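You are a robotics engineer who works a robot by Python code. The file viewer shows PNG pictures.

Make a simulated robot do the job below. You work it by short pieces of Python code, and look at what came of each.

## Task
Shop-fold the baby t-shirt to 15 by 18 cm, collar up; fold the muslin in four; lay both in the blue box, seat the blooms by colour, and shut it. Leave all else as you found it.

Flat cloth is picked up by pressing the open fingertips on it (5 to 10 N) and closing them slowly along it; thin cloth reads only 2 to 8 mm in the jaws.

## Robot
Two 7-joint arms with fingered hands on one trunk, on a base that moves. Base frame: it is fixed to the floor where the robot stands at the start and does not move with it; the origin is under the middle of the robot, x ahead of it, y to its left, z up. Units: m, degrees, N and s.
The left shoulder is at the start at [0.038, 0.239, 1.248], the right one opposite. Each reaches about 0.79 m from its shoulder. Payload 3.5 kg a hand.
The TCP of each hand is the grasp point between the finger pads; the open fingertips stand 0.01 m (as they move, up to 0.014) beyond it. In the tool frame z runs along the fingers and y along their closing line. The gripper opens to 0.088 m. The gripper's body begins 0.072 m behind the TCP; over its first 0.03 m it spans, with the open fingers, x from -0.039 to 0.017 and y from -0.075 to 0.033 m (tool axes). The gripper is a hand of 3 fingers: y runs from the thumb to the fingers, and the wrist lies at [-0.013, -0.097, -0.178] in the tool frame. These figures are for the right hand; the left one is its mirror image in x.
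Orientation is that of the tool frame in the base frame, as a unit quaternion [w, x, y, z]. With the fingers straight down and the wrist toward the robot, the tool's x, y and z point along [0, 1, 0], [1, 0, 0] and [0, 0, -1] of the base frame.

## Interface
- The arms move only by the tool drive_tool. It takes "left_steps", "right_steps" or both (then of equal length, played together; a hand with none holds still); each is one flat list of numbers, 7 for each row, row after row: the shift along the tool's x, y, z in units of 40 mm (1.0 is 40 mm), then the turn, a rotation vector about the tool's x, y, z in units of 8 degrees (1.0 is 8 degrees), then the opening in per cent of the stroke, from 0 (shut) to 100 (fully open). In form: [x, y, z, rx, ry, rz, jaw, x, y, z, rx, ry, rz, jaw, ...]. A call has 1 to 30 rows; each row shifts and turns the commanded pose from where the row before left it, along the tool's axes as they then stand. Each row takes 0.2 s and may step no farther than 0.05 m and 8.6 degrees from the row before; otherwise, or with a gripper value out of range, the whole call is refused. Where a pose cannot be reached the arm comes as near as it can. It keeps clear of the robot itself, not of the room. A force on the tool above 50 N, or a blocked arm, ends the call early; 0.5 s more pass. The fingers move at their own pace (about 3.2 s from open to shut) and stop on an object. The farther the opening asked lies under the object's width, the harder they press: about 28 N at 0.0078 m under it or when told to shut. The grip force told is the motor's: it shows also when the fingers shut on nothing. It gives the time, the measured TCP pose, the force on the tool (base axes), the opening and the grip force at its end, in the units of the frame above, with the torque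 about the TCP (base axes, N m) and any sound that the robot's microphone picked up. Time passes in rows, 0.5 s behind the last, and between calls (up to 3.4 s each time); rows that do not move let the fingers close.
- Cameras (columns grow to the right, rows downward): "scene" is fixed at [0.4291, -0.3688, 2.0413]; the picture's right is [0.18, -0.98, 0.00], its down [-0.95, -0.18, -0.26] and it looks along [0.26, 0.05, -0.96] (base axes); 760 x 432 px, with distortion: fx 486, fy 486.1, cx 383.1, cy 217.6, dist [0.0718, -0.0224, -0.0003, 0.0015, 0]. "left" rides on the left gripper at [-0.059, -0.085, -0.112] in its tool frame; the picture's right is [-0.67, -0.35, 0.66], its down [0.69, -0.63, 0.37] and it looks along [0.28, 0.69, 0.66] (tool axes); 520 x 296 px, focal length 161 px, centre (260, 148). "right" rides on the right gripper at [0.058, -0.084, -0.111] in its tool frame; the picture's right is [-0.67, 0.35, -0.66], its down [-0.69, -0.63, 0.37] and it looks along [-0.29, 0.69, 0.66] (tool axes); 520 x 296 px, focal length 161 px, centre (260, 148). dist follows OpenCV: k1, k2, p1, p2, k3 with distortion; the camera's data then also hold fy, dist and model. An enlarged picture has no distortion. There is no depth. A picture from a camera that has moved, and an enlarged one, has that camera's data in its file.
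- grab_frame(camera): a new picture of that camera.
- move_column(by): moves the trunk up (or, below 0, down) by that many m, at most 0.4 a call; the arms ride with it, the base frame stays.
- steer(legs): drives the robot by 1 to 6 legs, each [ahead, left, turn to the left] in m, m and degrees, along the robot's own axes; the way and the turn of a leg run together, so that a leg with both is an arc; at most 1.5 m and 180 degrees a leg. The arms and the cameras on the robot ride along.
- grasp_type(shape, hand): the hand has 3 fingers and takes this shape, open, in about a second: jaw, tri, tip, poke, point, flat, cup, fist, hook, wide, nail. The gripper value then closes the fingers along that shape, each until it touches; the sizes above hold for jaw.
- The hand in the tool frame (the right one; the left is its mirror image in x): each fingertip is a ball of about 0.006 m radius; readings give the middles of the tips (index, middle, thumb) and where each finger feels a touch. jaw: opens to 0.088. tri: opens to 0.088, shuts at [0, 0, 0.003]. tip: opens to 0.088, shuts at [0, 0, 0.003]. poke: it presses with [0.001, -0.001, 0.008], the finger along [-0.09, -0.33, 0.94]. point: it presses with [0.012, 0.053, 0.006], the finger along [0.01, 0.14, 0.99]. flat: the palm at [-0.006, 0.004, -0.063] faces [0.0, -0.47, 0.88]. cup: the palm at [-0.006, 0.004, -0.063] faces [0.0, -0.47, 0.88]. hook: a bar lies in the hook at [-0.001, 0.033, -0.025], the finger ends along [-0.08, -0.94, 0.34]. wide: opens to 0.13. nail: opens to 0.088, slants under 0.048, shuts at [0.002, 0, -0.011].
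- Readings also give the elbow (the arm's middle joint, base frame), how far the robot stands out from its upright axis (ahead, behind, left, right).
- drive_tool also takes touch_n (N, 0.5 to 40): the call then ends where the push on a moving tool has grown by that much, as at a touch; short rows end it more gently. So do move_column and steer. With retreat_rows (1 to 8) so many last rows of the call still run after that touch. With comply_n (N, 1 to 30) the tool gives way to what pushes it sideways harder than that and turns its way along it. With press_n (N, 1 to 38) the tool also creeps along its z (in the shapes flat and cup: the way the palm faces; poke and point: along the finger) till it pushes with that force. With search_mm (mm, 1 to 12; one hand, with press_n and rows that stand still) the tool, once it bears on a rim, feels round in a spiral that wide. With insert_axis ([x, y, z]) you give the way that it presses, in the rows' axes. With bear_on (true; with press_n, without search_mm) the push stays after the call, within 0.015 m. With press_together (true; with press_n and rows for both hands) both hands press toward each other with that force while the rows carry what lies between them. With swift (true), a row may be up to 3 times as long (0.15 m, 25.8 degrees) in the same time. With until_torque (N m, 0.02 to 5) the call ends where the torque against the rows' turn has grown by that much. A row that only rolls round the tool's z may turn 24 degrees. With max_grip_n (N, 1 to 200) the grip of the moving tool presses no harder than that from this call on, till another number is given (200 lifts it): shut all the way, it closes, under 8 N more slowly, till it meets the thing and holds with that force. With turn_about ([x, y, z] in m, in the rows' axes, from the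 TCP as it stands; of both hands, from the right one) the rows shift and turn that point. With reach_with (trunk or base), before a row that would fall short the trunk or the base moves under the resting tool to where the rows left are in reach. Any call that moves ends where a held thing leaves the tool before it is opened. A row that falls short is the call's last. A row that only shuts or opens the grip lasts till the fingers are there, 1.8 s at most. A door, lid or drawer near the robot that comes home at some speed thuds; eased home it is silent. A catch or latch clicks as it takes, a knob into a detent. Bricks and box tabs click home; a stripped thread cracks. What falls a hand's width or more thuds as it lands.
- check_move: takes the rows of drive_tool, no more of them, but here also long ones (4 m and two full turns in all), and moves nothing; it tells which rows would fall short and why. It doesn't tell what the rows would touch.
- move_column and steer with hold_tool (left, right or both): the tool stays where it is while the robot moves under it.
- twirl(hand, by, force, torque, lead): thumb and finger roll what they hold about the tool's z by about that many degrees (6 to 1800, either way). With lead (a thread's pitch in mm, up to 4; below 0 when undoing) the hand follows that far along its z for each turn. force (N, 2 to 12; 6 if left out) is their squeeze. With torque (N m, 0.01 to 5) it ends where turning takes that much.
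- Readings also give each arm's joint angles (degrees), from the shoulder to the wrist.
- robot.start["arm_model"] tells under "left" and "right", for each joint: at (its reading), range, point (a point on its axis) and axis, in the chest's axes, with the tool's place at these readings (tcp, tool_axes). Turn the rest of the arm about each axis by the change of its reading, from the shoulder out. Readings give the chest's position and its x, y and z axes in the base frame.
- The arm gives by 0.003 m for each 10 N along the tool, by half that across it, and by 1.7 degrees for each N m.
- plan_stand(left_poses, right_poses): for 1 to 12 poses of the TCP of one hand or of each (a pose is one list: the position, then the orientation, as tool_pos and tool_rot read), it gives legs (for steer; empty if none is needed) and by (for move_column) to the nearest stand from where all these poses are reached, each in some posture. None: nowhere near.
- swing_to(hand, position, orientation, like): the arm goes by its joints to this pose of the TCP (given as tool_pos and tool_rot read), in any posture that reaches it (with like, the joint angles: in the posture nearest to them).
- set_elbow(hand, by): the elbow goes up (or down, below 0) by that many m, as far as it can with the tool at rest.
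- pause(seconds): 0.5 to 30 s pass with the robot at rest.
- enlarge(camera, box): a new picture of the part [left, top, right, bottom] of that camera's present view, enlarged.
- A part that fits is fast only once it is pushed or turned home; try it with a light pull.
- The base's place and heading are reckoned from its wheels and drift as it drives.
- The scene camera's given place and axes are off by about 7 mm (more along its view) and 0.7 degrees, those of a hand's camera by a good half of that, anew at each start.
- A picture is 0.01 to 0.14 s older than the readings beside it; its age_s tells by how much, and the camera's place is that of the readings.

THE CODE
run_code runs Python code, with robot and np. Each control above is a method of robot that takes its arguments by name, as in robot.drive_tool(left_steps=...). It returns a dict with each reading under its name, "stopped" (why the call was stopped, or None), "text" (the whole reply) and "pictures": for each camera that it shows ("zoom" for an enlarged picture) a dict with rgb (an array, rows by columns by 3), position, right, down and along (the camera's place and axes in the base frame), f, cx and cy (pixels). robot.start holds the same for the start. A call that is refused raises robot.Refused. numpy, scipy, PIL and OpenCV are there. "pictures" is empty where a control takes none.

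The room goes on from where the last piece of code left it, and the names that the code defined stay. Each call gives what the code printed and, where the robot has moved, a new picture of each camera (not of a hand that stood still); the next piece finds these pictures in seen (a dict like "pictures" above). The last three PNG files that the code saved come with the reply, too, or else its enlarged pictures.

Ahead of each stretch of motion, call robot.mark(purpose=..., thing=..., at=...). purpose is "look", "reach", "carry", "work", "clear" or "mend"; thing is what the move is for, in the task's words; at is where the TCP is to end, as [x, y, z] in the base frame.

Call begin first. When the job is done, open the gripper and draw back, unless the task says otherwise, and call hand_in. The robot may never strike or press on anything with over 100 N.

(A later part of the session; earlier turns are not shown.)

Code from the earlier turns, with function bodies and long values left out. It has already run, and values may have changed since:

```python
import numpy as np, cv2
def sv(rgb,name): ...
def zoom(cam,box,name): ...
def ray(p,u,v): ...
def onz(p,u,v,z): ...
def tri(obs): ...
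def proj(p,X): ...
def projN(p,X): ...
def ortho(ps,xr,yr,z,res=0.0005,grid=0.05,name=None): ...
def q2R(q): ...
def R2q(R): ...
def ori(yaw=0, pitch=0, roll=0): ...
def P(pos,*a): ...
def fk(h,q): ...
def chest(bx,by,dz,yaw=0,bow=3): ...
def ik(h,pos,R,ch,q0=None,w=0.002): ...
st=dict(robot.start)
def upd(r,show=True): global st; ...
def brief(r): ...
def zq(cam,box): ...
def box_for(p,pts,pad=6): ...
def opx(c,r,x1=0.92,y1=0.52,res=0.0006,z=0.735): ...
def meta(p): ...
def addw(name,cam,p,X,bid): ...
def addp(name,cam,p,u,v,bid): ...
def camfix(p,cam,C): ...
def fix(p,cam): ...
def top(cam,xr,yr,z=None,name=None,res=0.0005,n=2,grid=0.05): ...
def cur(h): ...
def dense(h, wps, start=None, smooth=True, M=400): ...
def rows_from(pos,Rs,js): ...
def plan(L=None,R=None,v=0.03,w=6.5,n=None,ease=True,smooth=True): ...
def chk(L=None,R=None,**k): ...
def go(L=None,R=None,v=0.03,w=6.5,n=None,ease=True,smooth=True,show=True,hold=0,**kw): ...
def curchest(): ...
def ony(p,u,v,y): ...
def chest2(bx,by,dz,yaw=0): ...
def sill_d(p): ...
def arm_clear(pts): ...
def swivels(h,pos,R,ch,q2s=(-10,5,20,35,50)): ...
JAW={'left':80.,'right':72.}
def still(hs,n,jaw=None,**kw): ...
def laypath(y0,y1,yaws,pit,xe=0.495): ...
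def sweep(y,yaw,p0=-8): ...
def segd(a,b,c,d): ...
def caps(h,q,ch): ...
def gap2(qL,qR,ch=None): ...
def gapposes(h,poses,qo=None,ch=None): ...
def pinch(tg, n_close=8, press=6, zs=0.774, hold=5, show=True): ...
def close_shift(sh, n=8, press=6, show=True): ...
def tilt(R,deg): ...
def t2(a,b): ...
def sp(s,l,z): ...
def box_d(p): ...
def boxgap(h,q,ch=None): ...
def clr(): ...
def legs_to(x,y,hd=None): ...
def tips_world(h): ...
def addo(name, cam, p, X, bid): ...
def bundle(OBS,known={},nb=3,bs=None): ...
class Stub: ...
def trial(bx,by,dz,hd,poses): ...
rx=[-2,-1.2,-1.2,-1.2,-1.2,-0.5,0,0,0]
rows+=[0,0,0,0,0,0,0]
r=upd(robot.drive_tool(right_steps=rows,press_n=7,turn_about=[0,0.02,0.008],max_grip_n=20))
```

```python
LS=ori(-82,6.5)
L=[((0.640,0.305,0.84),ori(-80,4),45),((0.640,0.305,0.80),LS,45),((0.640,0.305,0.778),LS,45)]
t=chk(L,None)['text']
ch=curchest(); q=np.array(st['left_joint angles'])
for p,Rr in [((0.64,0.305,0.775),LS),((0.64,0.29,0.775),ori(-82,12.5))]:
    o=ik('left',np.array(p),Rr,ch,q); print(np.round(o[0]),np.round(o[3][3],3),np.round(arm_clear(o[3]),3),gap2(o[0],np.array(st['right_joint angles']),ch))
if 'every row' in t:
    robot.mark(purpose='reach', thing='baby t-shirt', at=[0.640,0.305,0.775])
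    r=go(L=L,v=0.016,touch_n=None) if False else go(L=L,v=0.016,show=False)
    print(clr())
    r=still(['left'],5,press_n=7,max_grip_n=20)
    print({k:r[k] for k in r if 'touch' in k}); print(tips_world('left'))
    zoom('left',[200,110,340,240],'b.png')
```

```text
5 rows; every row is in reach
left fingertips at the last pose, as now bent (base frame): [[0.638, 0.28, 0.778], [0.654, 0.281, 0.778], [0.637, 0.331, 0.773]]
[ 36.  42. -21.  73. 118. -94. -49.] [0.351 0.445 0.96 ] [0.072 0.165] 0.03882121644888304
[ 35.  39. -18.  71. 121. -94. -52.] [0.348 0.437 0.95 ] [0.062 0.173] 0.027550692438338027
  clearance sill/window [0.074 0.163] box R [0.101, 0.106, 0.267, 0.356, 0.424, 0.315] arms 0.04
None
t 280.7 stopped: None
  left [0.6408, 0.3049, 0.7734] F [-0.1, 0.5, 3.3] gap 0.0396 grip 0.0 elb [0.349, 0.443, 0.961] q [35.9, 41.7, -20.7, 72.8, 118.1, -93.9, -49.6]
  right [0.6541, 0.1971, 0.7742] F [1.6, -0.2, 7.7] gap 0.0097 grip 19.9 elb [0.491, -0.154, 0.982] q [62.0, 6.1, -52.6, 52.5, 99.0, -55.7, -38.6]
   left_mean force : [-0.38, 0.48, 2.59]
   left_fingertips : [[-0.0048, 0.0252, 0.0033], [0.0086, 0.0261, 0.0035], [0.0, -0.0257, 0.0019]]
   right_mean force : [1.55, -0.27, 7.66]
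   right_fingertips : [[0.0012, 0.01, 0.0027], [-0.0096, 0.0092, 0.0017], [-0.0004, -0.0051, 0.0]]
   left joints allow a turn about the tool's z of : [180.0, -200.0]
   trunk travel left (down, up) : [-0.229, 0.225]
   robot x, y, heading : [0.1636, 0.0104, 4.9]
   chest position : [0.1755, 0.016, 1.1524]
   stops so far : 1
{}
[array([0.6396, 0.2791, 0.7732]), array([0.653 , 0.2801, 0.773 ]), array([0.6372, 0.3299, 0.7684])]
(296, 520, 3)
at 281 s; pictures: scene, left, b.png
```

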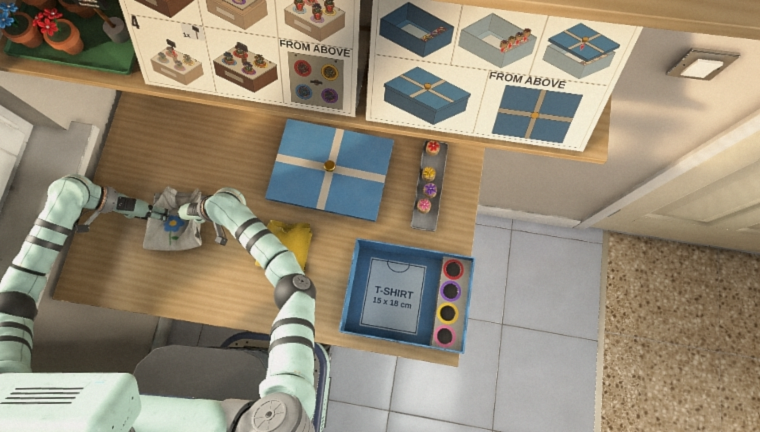

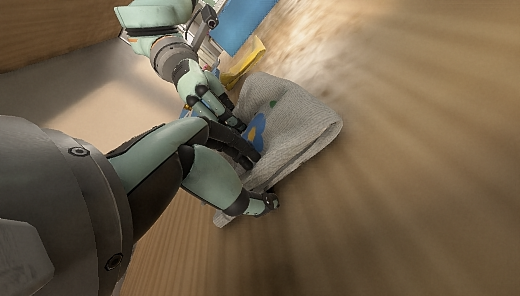

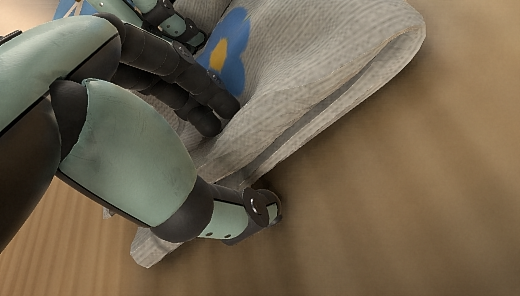

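```python
print(st['time_s'], st['left_tool_pos'], st['left_finger_gap'], JAW)
rx=[-1,-1,-1.1,-1.1,-1.1,-0.5,0,0,0]
rows=[]
for i,a in enumerate(rx):
    rows+=[0,0.016/9/0.04,0,a/8,0,0,45*(1-(i+1)/9)]
rows+=[0,0,0,0,0,0,0]
r=upd(robot.drive_tool(left_steps=rows,press_n=7,turn_about=[0,0.02,0.008],max_grip_n=20)); JAW['left']=0
print(tips_world('left')); print(clr())
zoom('left',[200,90,360,240],'b.png')
top('scene',(0.52,0.78),(0.05,0.38),z=0.775,name='a.png',res=0.00035)
```

```text
280.7 [0.6408, 0.3049, 0.7734] 0.0396 {'left': 45.0, 'right': 0}
t 286.6 stopped: None
  left [0.6435, 0.2899, 0.7731] F [-0.4, 2.2, 7.7] gap 0.0101 grip 20.6 elb [0.35, 0.435, 0.953] q [35.5, 39.4, -18.9, 70.3, 121.5, -93.8, -53.4]
  right [0.6541, 0.197, 0.7742] F [1.8, -0.1, 7.5] gap 0.0096 grip 19.3 elb [0.491, -0.154, 0.982] q [62.0, 6.0, -52.6, 52.5, 99.1, -55.7, -38.7]
   left_fingertips : [[-0.0054, 0.0092, 0.0031], [0.0092, 0.0104, 0.0024], [-0.0022, -0.0045, 0.0007]]
   right_fingertips : [[0.0012, 0.01, 0.0027], [-0.0096, 0.0092, 0.0017], [-0.0004, -0.0051, 0.0]]
   left joints allow a turn about the tool's z of : [180.0, -200.0]
   trunk travel left (down, up) : [-0.229, 0.225]
   robot x, y, heading : [0.1637, 0.0104, 4.9]
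   chest position : [0.1753, 0.0159, 1.1524]
   stops so far : 1
[array([0.6395, 0.2796, 0.7721]), array([0.6541, 0.2806, 0.773 ]), array([0.6407, 0.2938, 0.7714])]
  clearance sill/window [0.061 0.173] box R [0.101, 0.106, 0.268, 0.356, 0.424, 0.315] arms 0.028
None
(296, 520, 3)
at 287 s; pictures: scene, left, b.png, a.png
```

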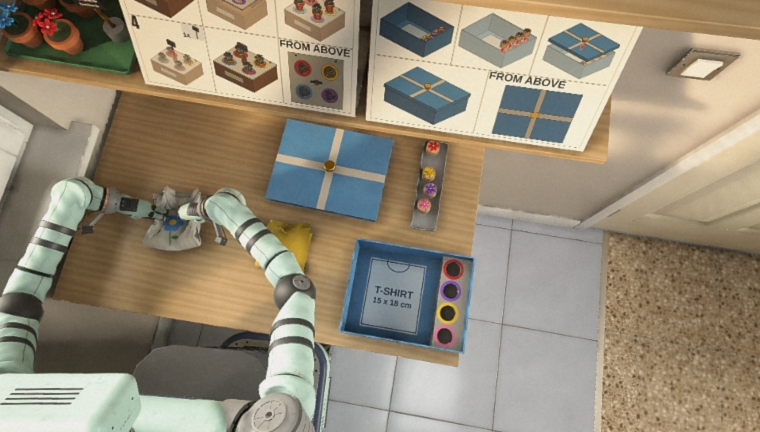

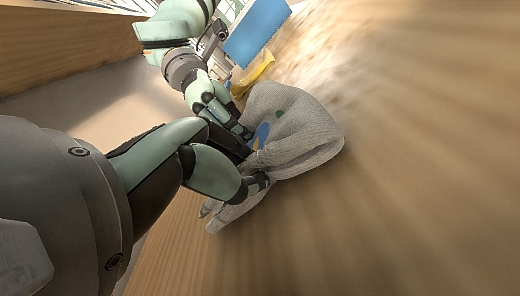

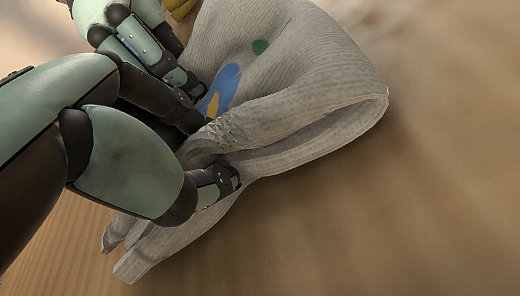

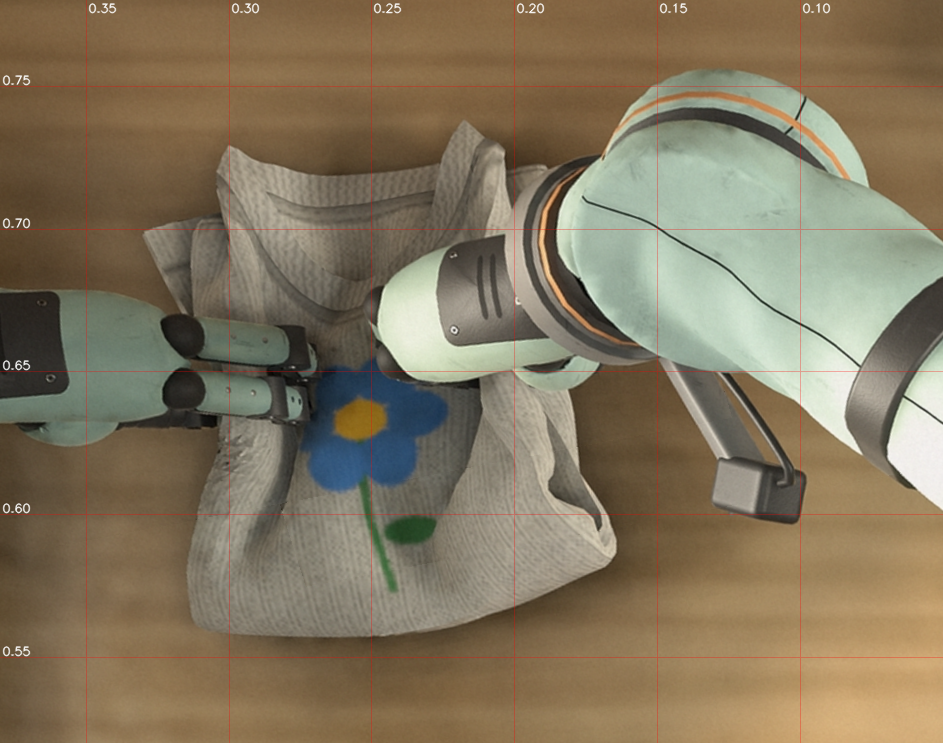

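```python
robot.mark(purpose='carry', thing='baby t-shirt', at=[0.56,-0.362,0.785])
pL,RLc=cur('left'); pR,RRc=cur('right'); print(pL,pR)
d=np.array([0,-0.004,0.05])
r=go(L=[(pL+[0,0,0.012],RLc,0),(pL+d,RLc,0)],R=[(pR+[0,0,0.011],RRc,0),(pR+d-[0,0,0.001],RRc,0)],v=0.009)
print(clr())
zoom('left',[160,80,380,270],'b.png')
zoom('right',[140,80,360,270],'c.png')
top('scene',(0.52,0.78),(0.05,0.38),z=0.82,name='a.png',res=0.00035)
```

```text
[0.6435 0.2899 0.7731] [0.6541 0.197  0.7742]
t 288.7 stopped: None
  left [0.6442, 0.2856, 0.8205] F [-0.4, 1.1, -1.3] gap 0.0046 grip 20.2 elb [0.35, 0.451, 0.969] q [36.6, 43.6, -19.2, 78.4, 124.4, -94.8, -45.2]
  right [0.6546, 0.1927, 0.8207] F [1.6, 2.3, 0.3] gap 0.0094 grip 20.1 elb [0.506, -0.175, 0.996] q [64.3, 11.1, -53.2, 62.9, 98.0, -59.0, -27.8]
   left_fingertips : [[-0.0033, 0.0079, 0.0023], [0.0104, 0.0091, 0.0029], [0.0013, -0.0065, 0.0007]]
   right_fingertips : [[0.0012, 0.01, 0.0027], [-0.0096, 0.0092, 0.0017], [-0.0004, -0.0051, 0.0]]
   left joints allow a turn about the tool's z of : [190.0, -190.0]
   right joints allow a turn about the tool's z of : [110.0, -30.0]
   trunk travel left (down, up) : [-0.229, 0.225]
   robot x, y, heading : [0.1636, 0.0104, 4.9]
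   chest position : [0.177, 0.0165, 1.1523]
   stops so far : 1
  clearance sill/window [0.084 0.157] box R [0.102, 0.107, 0.277, 0.355, 0.419, 0.316] arms 0.028
None
(296, 520, 3)
(296, 520, 3)
at 289 s; pictures: scene, right, left, b.png, c.png, a.png
```

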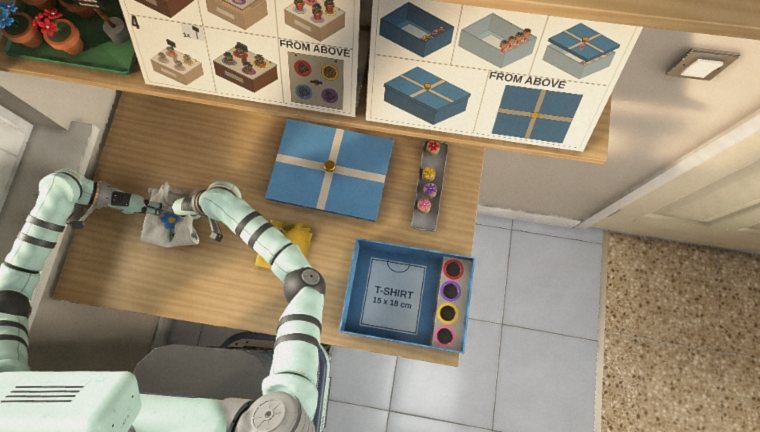

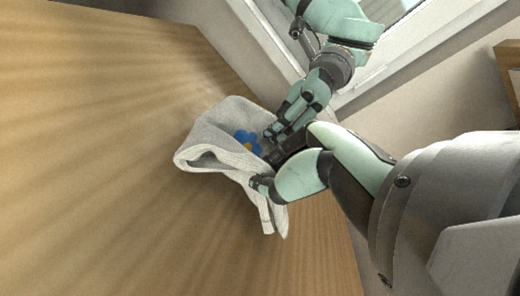

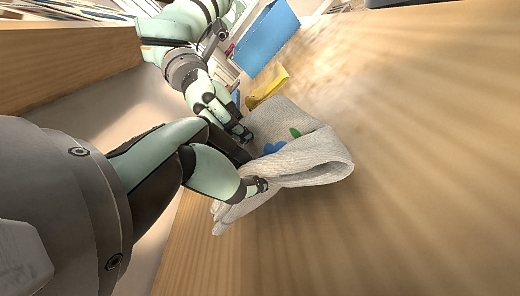

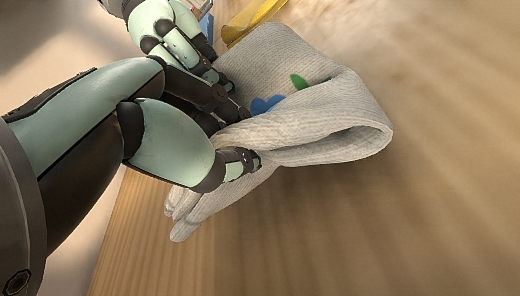

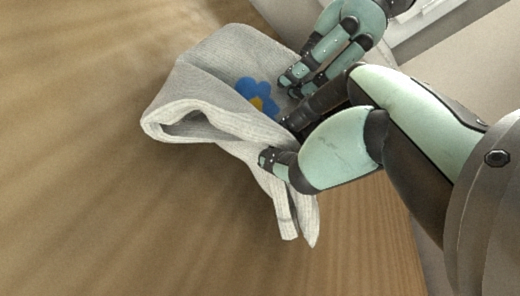

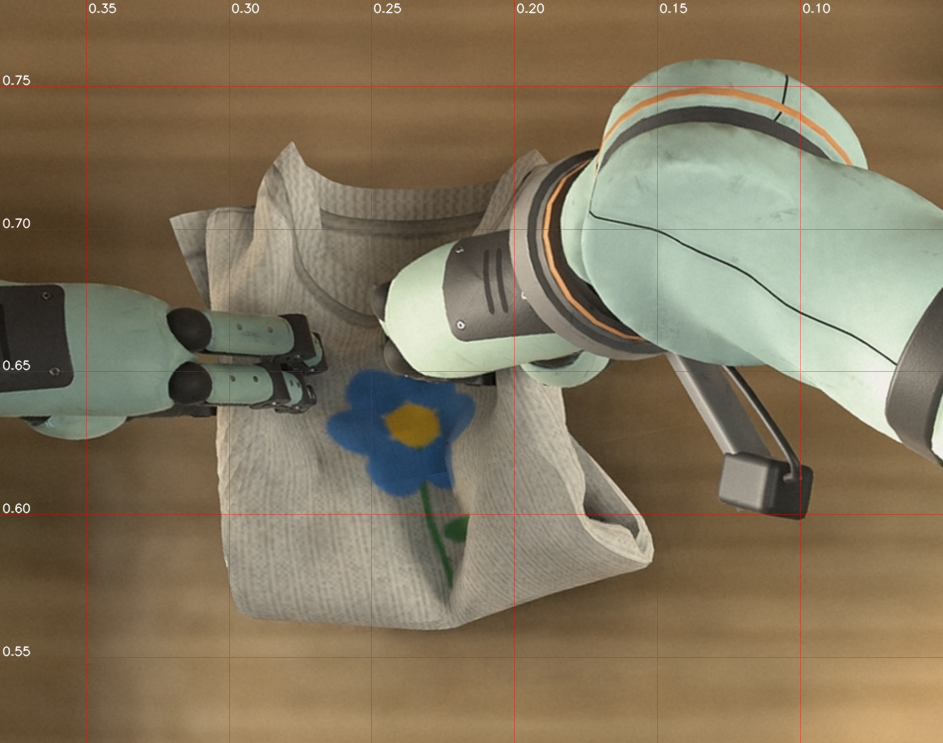

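```python
def pair(c,z,half,yawax,pl,pr,jl=0,jr=0,dyl=0,dyr=0):
    a=np.radians(yawax); n=np.array([-np.sin(a),np.cos(a)])
    l=np.array(c)+half*n; r_=np.array(c)-half*n
    return ((l[0],l[1],z),ori(yawax-88+dyl,pl),jl),((r_[0],r_[1],z),ori(yawax+86+dyr,pr),jr)
W=[pair((0.645,0.232),0.865,0.048,6.3,11,11),pair((0.625,0.20),0.93,0.050,6.3,7,8)]
L=[w[0] for w in W]; R=[w[1] for w in W]
t=chk(L,R)['text']
if 'every row' in t:
    r=go(L=L,R=R,v=0.016)
    print(clr())
    zoom('left',[160,80,380,270],'b.png')
    zoom('right',[140,80,360,270],'c.png')
```

```text
5 rows; every row is in reach
left fingertips at the last pose, as now bent (base frame): [[0.619, 0.24, 0.928], [0.631, 0.242, 0.928], [0.621, 0.256, 0.928]]
right fingertips at the last pose, as now bent (base frame): [[0.629, 0.161, 0.929], [0.639, 0.16, 0.929], [0.63, 0.145, 0.929]]
t 294.9 stopped: None
  left [0.6188, 0.2489, 0.9293] F [0.4, -0.2, -2.5] gap 0.0039 grip 20.1 elb [0.359, 0.483, 1.021] q [43.0, 53.9, -22.7, 99.6, 126.5, -94.1, -21.1]
  right [0.6295, 0.15, 0.9302] F [2.2, 2.0, -1.1] gap 0.0094 grip 19.7 elb [0.534, -0.234, 1.048] q [71.1, 25.4, -53.7, 87.8, 100.8, -69.3, -3.1]
   left_fingertips : [[-0.0004, 0.0078, 0.0035], [0.0108, 0.0081, 0.0022], [0.0034, -0.0072, 0.0013]]
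   right_fingertips : [[0.0012, 0.01, 0.0027], [-0.0096, 0.0092, 0.0017], [-0.0004, -0.0051, 0.0]]
   left joints allow a turn about the tool's z of : [60.0, -130.0]
   right joints allow a turn about the tool's z of : [120.0, -80.0]
   trunk travel left (down, up) : [-0.229, 0.225]
   robot x, y, heading : [0.1636, 0.0104, 4.9]
   chest position : [0.1769, 0.0161, 1.1523]
   stops so far : 1
  clearance sill/window [0.135 0.125] box R [0.136, 0.141, 0.309, 0.353, 0.39, 0.321] arms 0.029
None
(296, 520, 3)
(296, 520, 3)
at 295 s; pictures: scene, right, left, b.png, c.png
```

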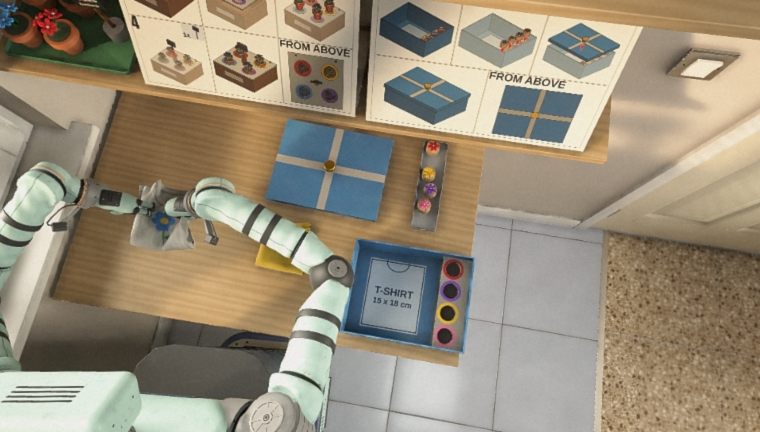

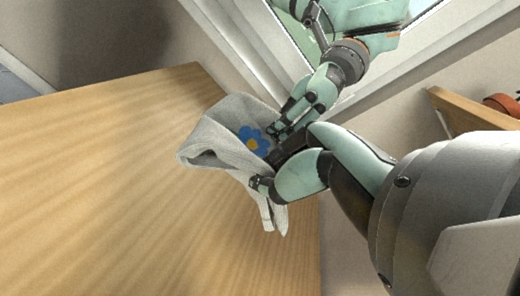

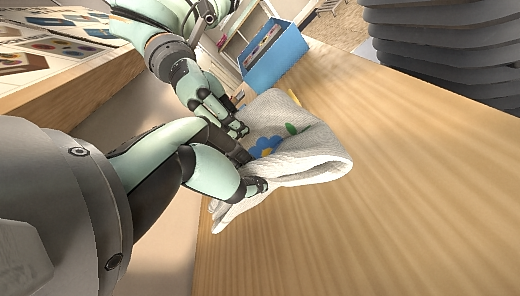

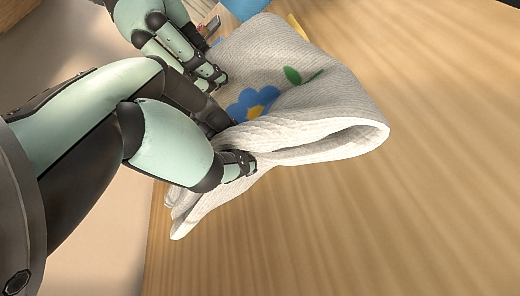

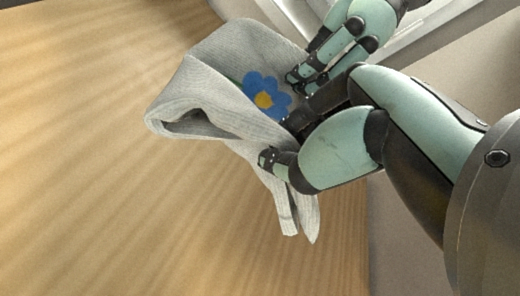

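```python
lg=legs_to(0.16,-0.25,0.5); print(lg)
r=upd(robot.steer(legs=lg))
print(clr())
zoom('left',[160,80,380,270],'b.png')
zoom('right',[140,80,360,270],'c.png')
```

```text
[[-0.015866421799288984, -0.26000522521873193, -4.4]]
t 300.7 stopped: None
  left [0.6339, -0.0506, 0.9297] F [-0.3, 1.2, -1.6] gap 0.0039 grip 20.1 elb [0.395, 0.205, 1.022] q [43.4, 53.9, -23.1, 99.5, 126.5, -94.3, -20.8]
  right [0.6365, -0.1499, 0.9301] F [2.6, 1.8, -0.2] gap 0.0094 grip 19.7 elb [0.51, -0.523, 1.049] q [71.3, 25.3, -53.8, 87.5, 101.0, -69.5, -3.1]
   left_fingertips : [[-0.0004, 0.0078, 0.0035], [0.0108, 0.0081, 0.0022], [0.0026, -0.0068, 0.0019]]
   right_fingertips : [[0.0012, 0.01, 0.0027], [-0.0096, 0.0092, 0.0017], [-0.0004, -0.0051, 0.0]]
   trunk travel left (down, up) : [-0.229, 0.225]
   robot x, y, heading : [0.161, -0.2474, 0.4]
   chest position : [0.174, -0.2464, 1.1523]
   stops so far : 1
  clearance sill/window [0.296 0.404] box R [0.135, 0.14, 0.139, 0.104, 0.109, 0.151] arms 0.028
None
(296, 520, 3)
(296, 520, 3)
at 301 s; pictures: scene, right, left, b.png, c.png
```

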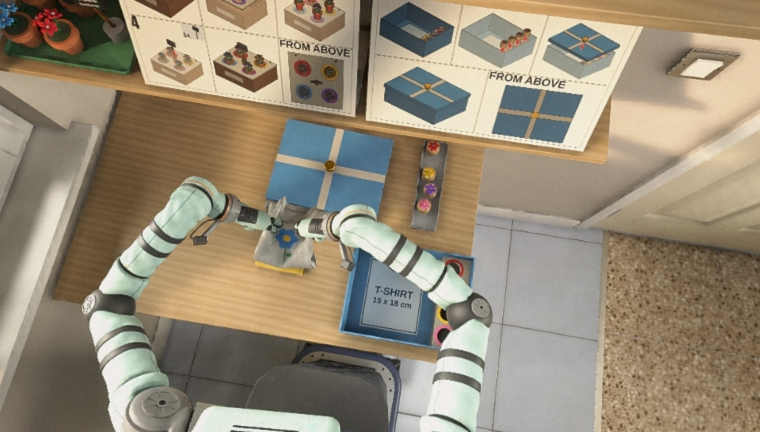

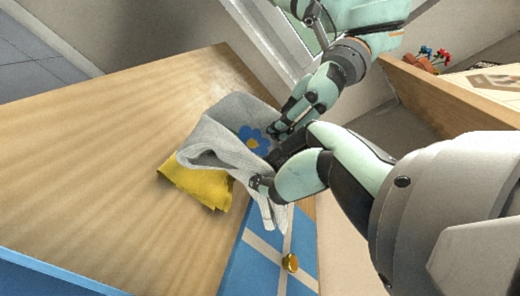

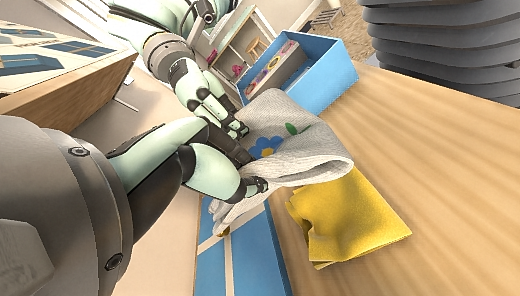

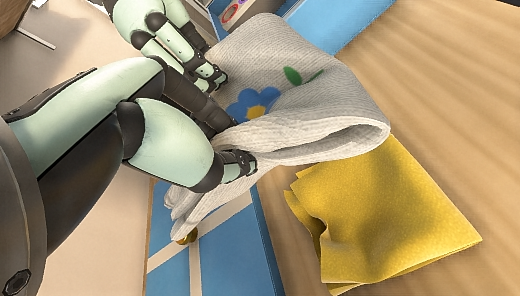

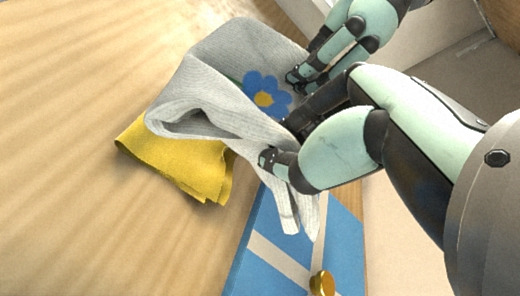

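```python
top('left',(0.40,0.70),(-0.60,-0.20),z=0.86,name='a.png',res=0.0005)
top('left',(0.52,0.92),(-0.2,0.1),z=0.767,name='b.png',res=0.0005)
top('scene',(0.50,0.80),(-0.26,0.06),z=0.92,name='c.png',res=0.0004)
print(tips_world('left'),tips_world('right'))
```

```text
[array([ 0.634 , -0.0588,  0.9271]), array([ 0.6452, -0.0582,  0.9284]), array([ 0.6361, -0.0439,  0.927 ])] [array([ 0.6358, -0.1396,  0.9288]), array([ 0.6465, -0.141 ,  0.9297]), array([ 0.6367, -0.155 ,  0.9294])]
at 301 s; pictures: a.png, b.png, c.png
```

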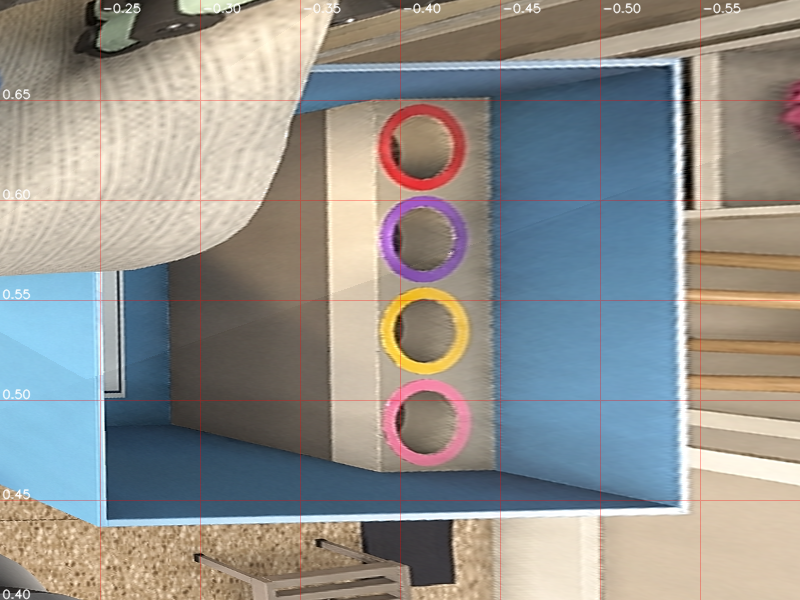

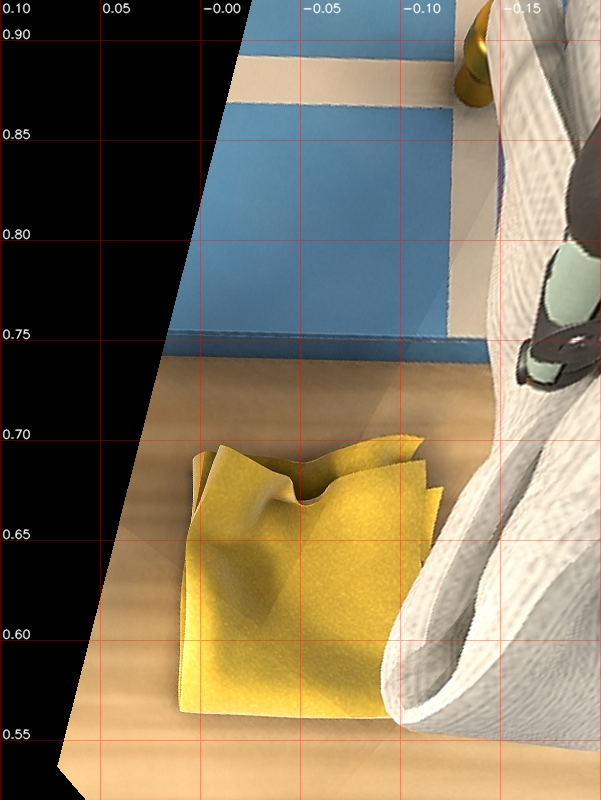

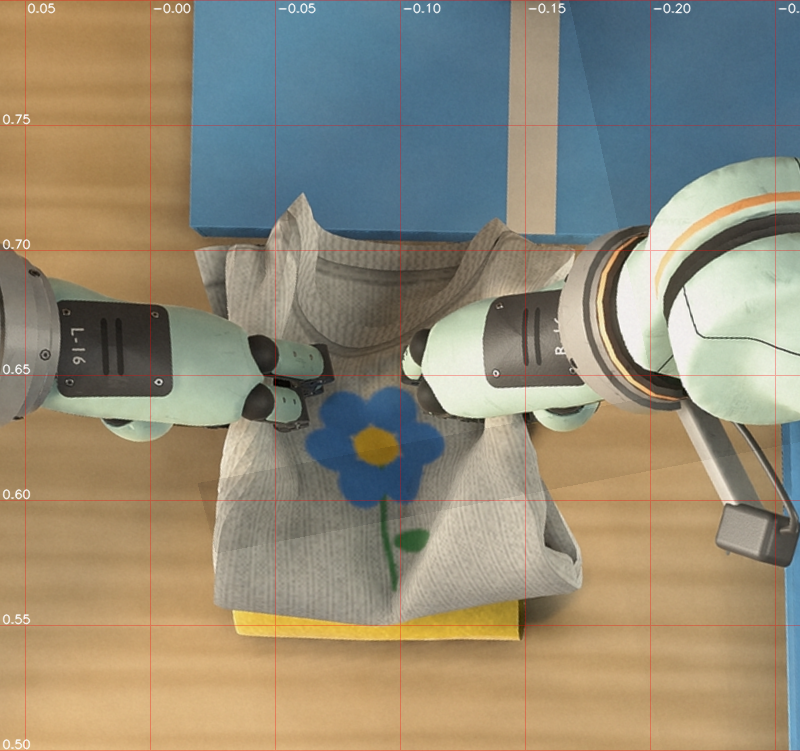

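```python
W=[pair((0.61,-0.22),0.935,0.050,1.6,5,7),pair((0.565,-0.345),0.925,0.050,1.2,1,6),pair((0.556,-0.366),0.88,0.050,1.0,-2,5),pair((0.556,-0.366),0.825,0.050,1.0,-2,5)]
L=[w[0] for w in W]; R=[w[1] for w in W]
Wf=pair((0.556,-0.366),0.785,0.052,1.0,-3,5)
t=chk(L+[Wf[0]],R+[Wf[1]])['text']
ch=curchest(); qs={h:np.array(st[h+'_joint angles']) for h in ('left','right')}
for w in W+[Wf]:
    for h,x in zip(('left','right'),w):
        qs[h]=ik(h,np.array(x[0]),x[1],ch,qs[h])[0]
    print(np.round(qs['left']),np.round(qs['right']),boxgap('left',qs['left']),boxgap('right',qs['right']),round(gap2(qs['left'],qs['right']),3))
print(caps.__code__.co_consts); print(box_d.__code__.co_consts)
```

```text
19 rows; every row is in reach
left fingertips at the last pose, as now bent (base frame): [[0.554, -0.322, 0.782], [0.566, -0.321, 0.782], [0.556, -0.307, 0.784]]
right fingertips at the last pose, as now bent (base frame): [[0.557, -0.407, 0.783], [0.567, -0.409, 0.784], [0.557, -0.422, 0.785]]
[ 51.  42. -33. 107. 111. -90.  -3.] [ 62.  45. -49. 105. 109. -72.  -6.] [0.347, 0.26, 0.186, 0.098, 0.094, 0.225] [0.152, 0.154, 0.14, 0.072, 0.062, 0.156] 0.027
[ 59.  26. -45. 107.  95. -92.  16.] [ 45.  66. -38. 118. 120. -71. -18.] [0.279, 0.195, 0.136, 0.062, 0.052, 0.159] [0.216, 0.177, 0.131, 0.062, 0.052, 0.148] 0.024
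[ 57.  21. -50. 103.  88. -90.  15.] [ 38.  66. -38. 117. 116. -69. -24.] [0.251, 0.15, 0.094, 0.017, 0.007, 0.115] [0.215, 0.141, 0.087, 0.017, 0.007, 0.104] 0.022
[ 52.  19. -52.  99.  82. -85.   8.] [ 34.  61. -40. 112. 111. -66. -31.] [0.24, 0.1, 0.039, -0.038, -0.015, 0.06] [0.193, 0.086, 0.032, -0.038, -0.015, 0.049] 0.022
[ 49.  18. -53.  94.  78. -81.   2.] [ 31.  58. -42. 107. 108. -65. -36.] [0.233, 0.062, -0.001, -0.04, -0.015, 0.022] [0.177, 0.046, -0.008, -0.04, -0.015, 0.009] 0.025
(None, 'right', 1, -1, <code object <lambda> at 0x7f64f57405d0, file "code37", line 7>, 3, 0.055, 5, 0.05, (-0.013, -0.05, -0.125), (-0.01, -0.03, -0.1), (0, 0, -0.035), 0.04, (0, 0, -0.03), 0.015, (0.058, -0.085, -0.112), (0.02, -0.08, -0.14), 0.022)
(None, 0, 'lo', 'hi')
at 301 s; pictures: scene
```

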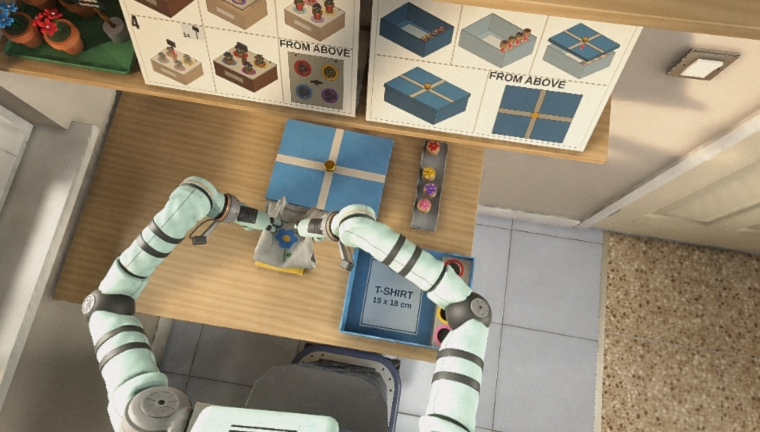

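```python
r=go(L=L,R=R,v=0.025)
print(clr())
zoom('left',[140,40,420,290],'b.png')
zoom('right',[100,40,380,290],'c.png')
top('scene',(0.40,0.72),(-0.58,-0.18),z=0.80,name='a.png',res=0.0004)
```

```text
t 306.4 stopped: None
  left [0.5541, -0.316, 0.8256] F [0.2, -0.2, 0.4] gap 0.004 grip 20.0 elb [0.451, 0.038, 0.958] q [52.7, 20.6, -53.5, 99.8, 81.9, -82.7, 8.5]
  right [0.5573, -0.4153, 0.8251] F [1.4, 0.1, 0.9] gap 0.0092 grip 20.0 elb [0.356, -0.725, 1.023] q [34.8, 61.9, -41.7, 112.3, 110.9, -65.5, -30.5]
   left_fingertips : [[-0.0008, 0.0064, 0.0021], [0.0108, 0.0081, 0.0022], [0.0026, -0.0068, 0.0019]]
   right_fingertips : [[0.0012, 0.01, 0.0027], [-0.0096, 0.0092, 0.0017], [-0.0004, -0.0051, 0.0]]
   left joints allow a turn about the tool's z of : [240.0, -90.0]
   right joints allow a turn about the tool's z of : [150.0, -220.0]
   trunk travel left (down, up) : [-0.229, 0.225]
   robot x, y, heading : [0.161, -0.2473, 0.4]
   chest position : [0.1734, -0.2472, 1.1523]
   stops so far : 1
  clearance sill/window [0.435 0.571] box R [0.195, 0.087, 0.034, -0.036, -0.015, 0.051] arms 0.022
None
(296, 520, 3)
(296, 520, 3)
at 307 s; pictures: scene, right, left, b.png, c.png, a.png
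```

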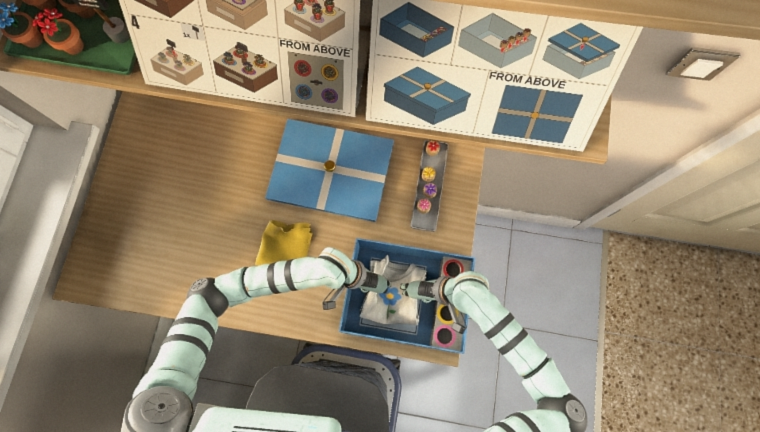

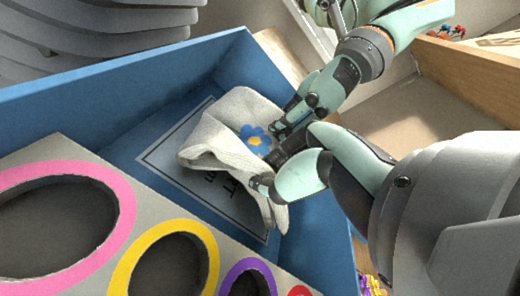

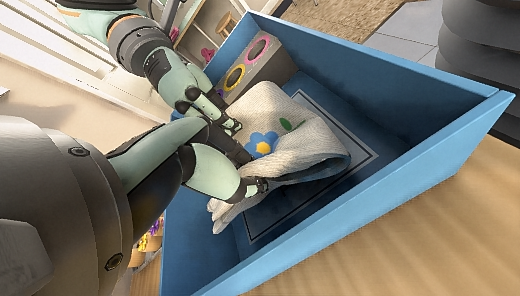

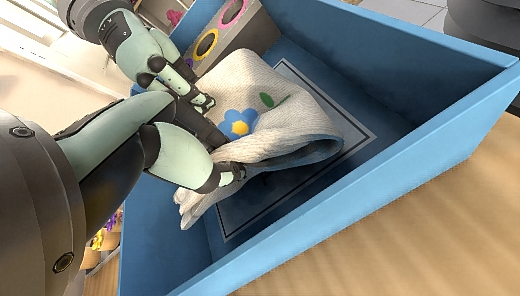

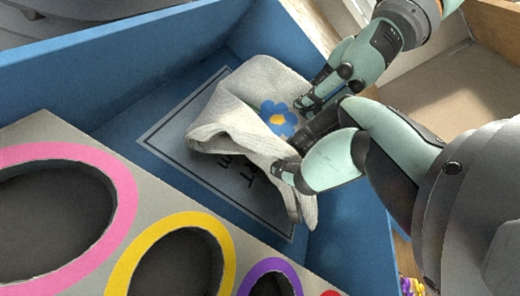

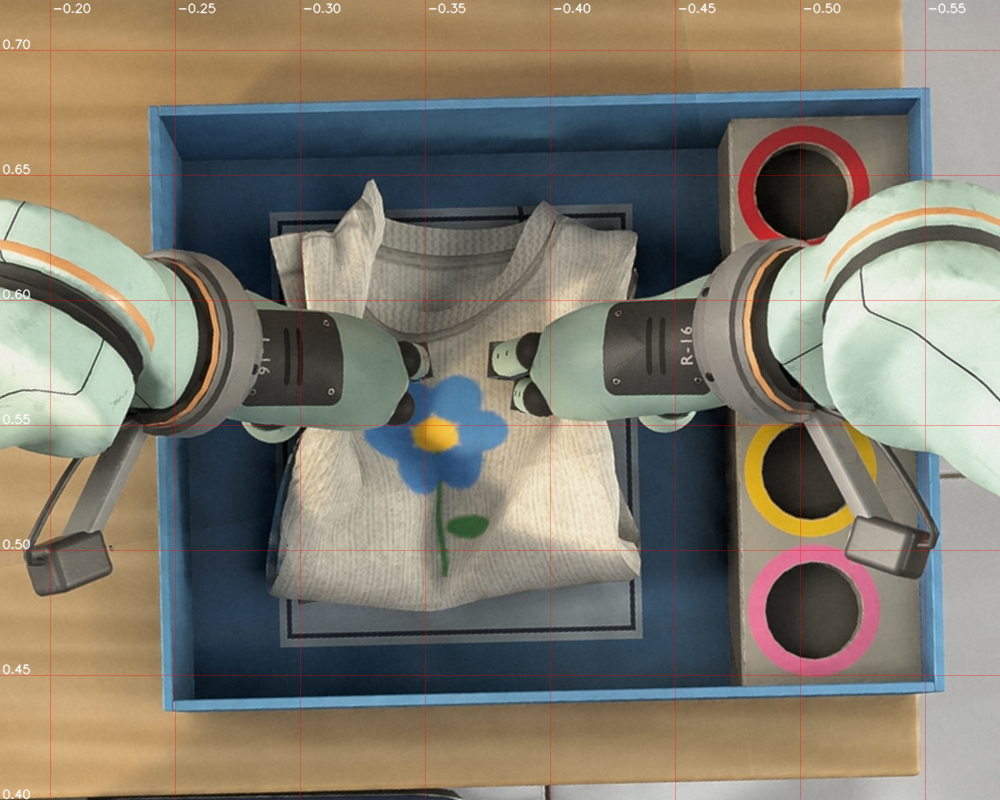

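```python
Wf=pair((0.554,-0.367),0.787,0.052,1.0,-3,4)
r=go(L=[Wf[0]],R=[Wf[1]],v=0.007,touch_n=8)
zoom('left',[140,40,420,290],'b.png')
zoom('right',[100,40,380,290],'c.png')
top('scene',(0.40,0.72),(-0.58,-0.18),z=0.775,name='a.png',res=0.0004)
```

```text
t 308.7 stopped: None
  left [0.5528, -0.315, 0.7871] F [0.1, -1.2, 1.8] gap 0.004 grip 20.3 elb [0.439, 0.034, 0.944] q [50.0, 19.1, -55.4, 95.2, 78.8, -79.3, 3.4]
  right [0.5552, -0.4187, 0.7871] F [2.0, 0.0, 3.2] gap 0.0088 grip 20.0 elb [0.349, -0.719, 1.005] q [32.1, 59.0, -43.2, 108.8, 106.8, -63.6, -34.2]
   left_fingertips : [[-0.0008, 0.0064, 0.0021], [0.0108, 0.0081, 0.0022], [0.0026, -0.0068, 0.0019]]
   right_fingertips : [[0.0012, 0.01, 0.0027], [-0.0102, 0.0088, 0.0022], [-0.0004, -0.0051, 0.0]]
   left joints allow a turn about the tool's z of : [130.0, -90.0]
   right joints allow a turn about the tool's z of : [150.0, -220.0]
   trunk travel left (down, up) : [-0.229, 0.225]
   robot x, y, heading : [0.161, -0.2473, 0.4]
   chest position : [0.1732, -0.2473, 1.1524]
   stops so far : 1
(296, 520, 3)
(296, 520, 3)
at 309 s; pictures: scene, right, left, b.png, c.png, a.png
```

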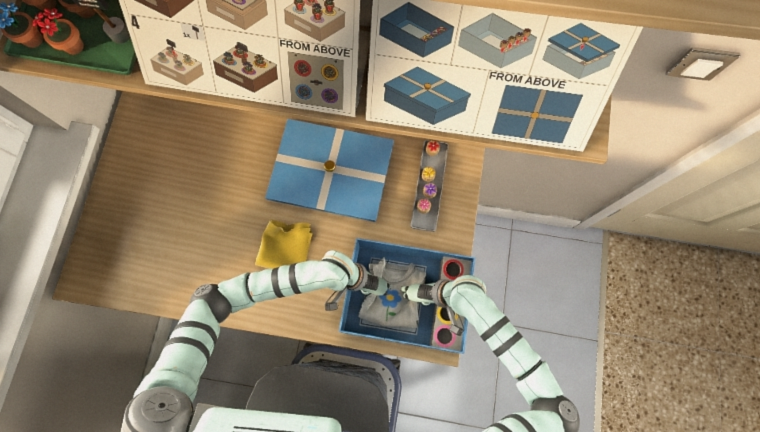

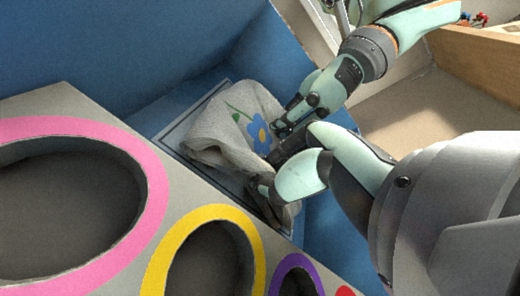

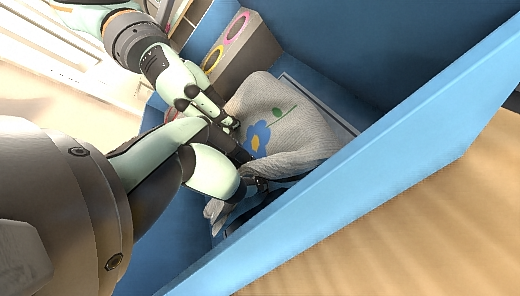

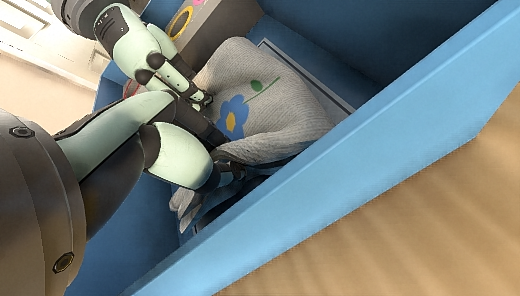

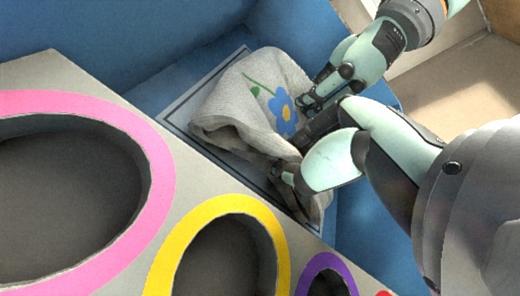

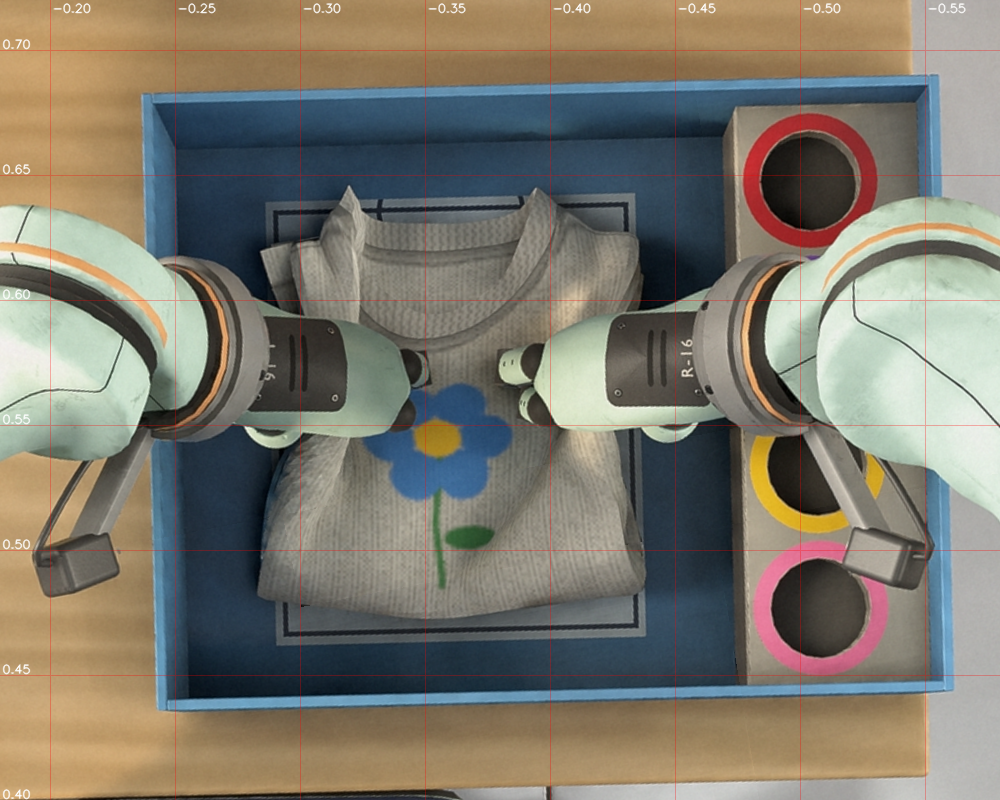

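```python
robot.mark(purpose='clear', thing='baby t-shirt', at=[0.554,-0.367,0.79])
Wf=pair((0.554,-0.367),0.789,0.059,1.0,-4,3,34,34)
r=go(L=[Wf[0]],R=[Wf[1]],n=6,touch_n=8)
zoom('left',[140,40,420,290],'b.png')
zoom('right',[140,60,360,260],'c.png')
top('scene',(0.40,0.72),(-0.58,-0.18),z=0.775,name='a.png',res=0.0004)
```

```text
t 310.7 stopped: None
  left [0.5536, -0.308, 0.7889] F [-0.7, -0.6, -0.7] gap 0.0277 grip 0.1 elb [0.442, 0.038, 0.948] q [50.5, 20.0, -55.5, 95.8, 79.9, -80.5, 4.4]
  right [0.5543, -0.4263, 0.7894] F [1.3, 1.4, 0.7] gap 0.0285 grip 0.1 elb [0.349, -0.722, 1.01] q [32.6, 60.2, -43.4, 109.3, 107.1, -64.5, -33.2]
   left_fingertips : [[-0.0045, 0.0207, 0.0031], [0.0085, 0.0215, 0.0029], [-0.0003, -0.0207, 0.003]]
   right_fingertips : [[0.0056, 0.0211, 0.0035], [-0.0091, 0.0209, 0.0026], [0.0, -0.021, 0.0032]]
   left joints allow a turn about the tool's z of : [230.0, -90.0]
   right joints allow a turn about the tool's z of : [150.0, -220.0]
   trunk travel left (down, up) : [-0.229, 0.225]
   robot x, y, heading : [0.161, -0.2473, 0.4]
   chest position : [0.1732, -0.2473, 1.1524]
   stops so far : 1
(296, 520, 3)
(296, 520, 3)
at 311 s; pictures: scene, right, left, b.png, c.png, a.png
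```

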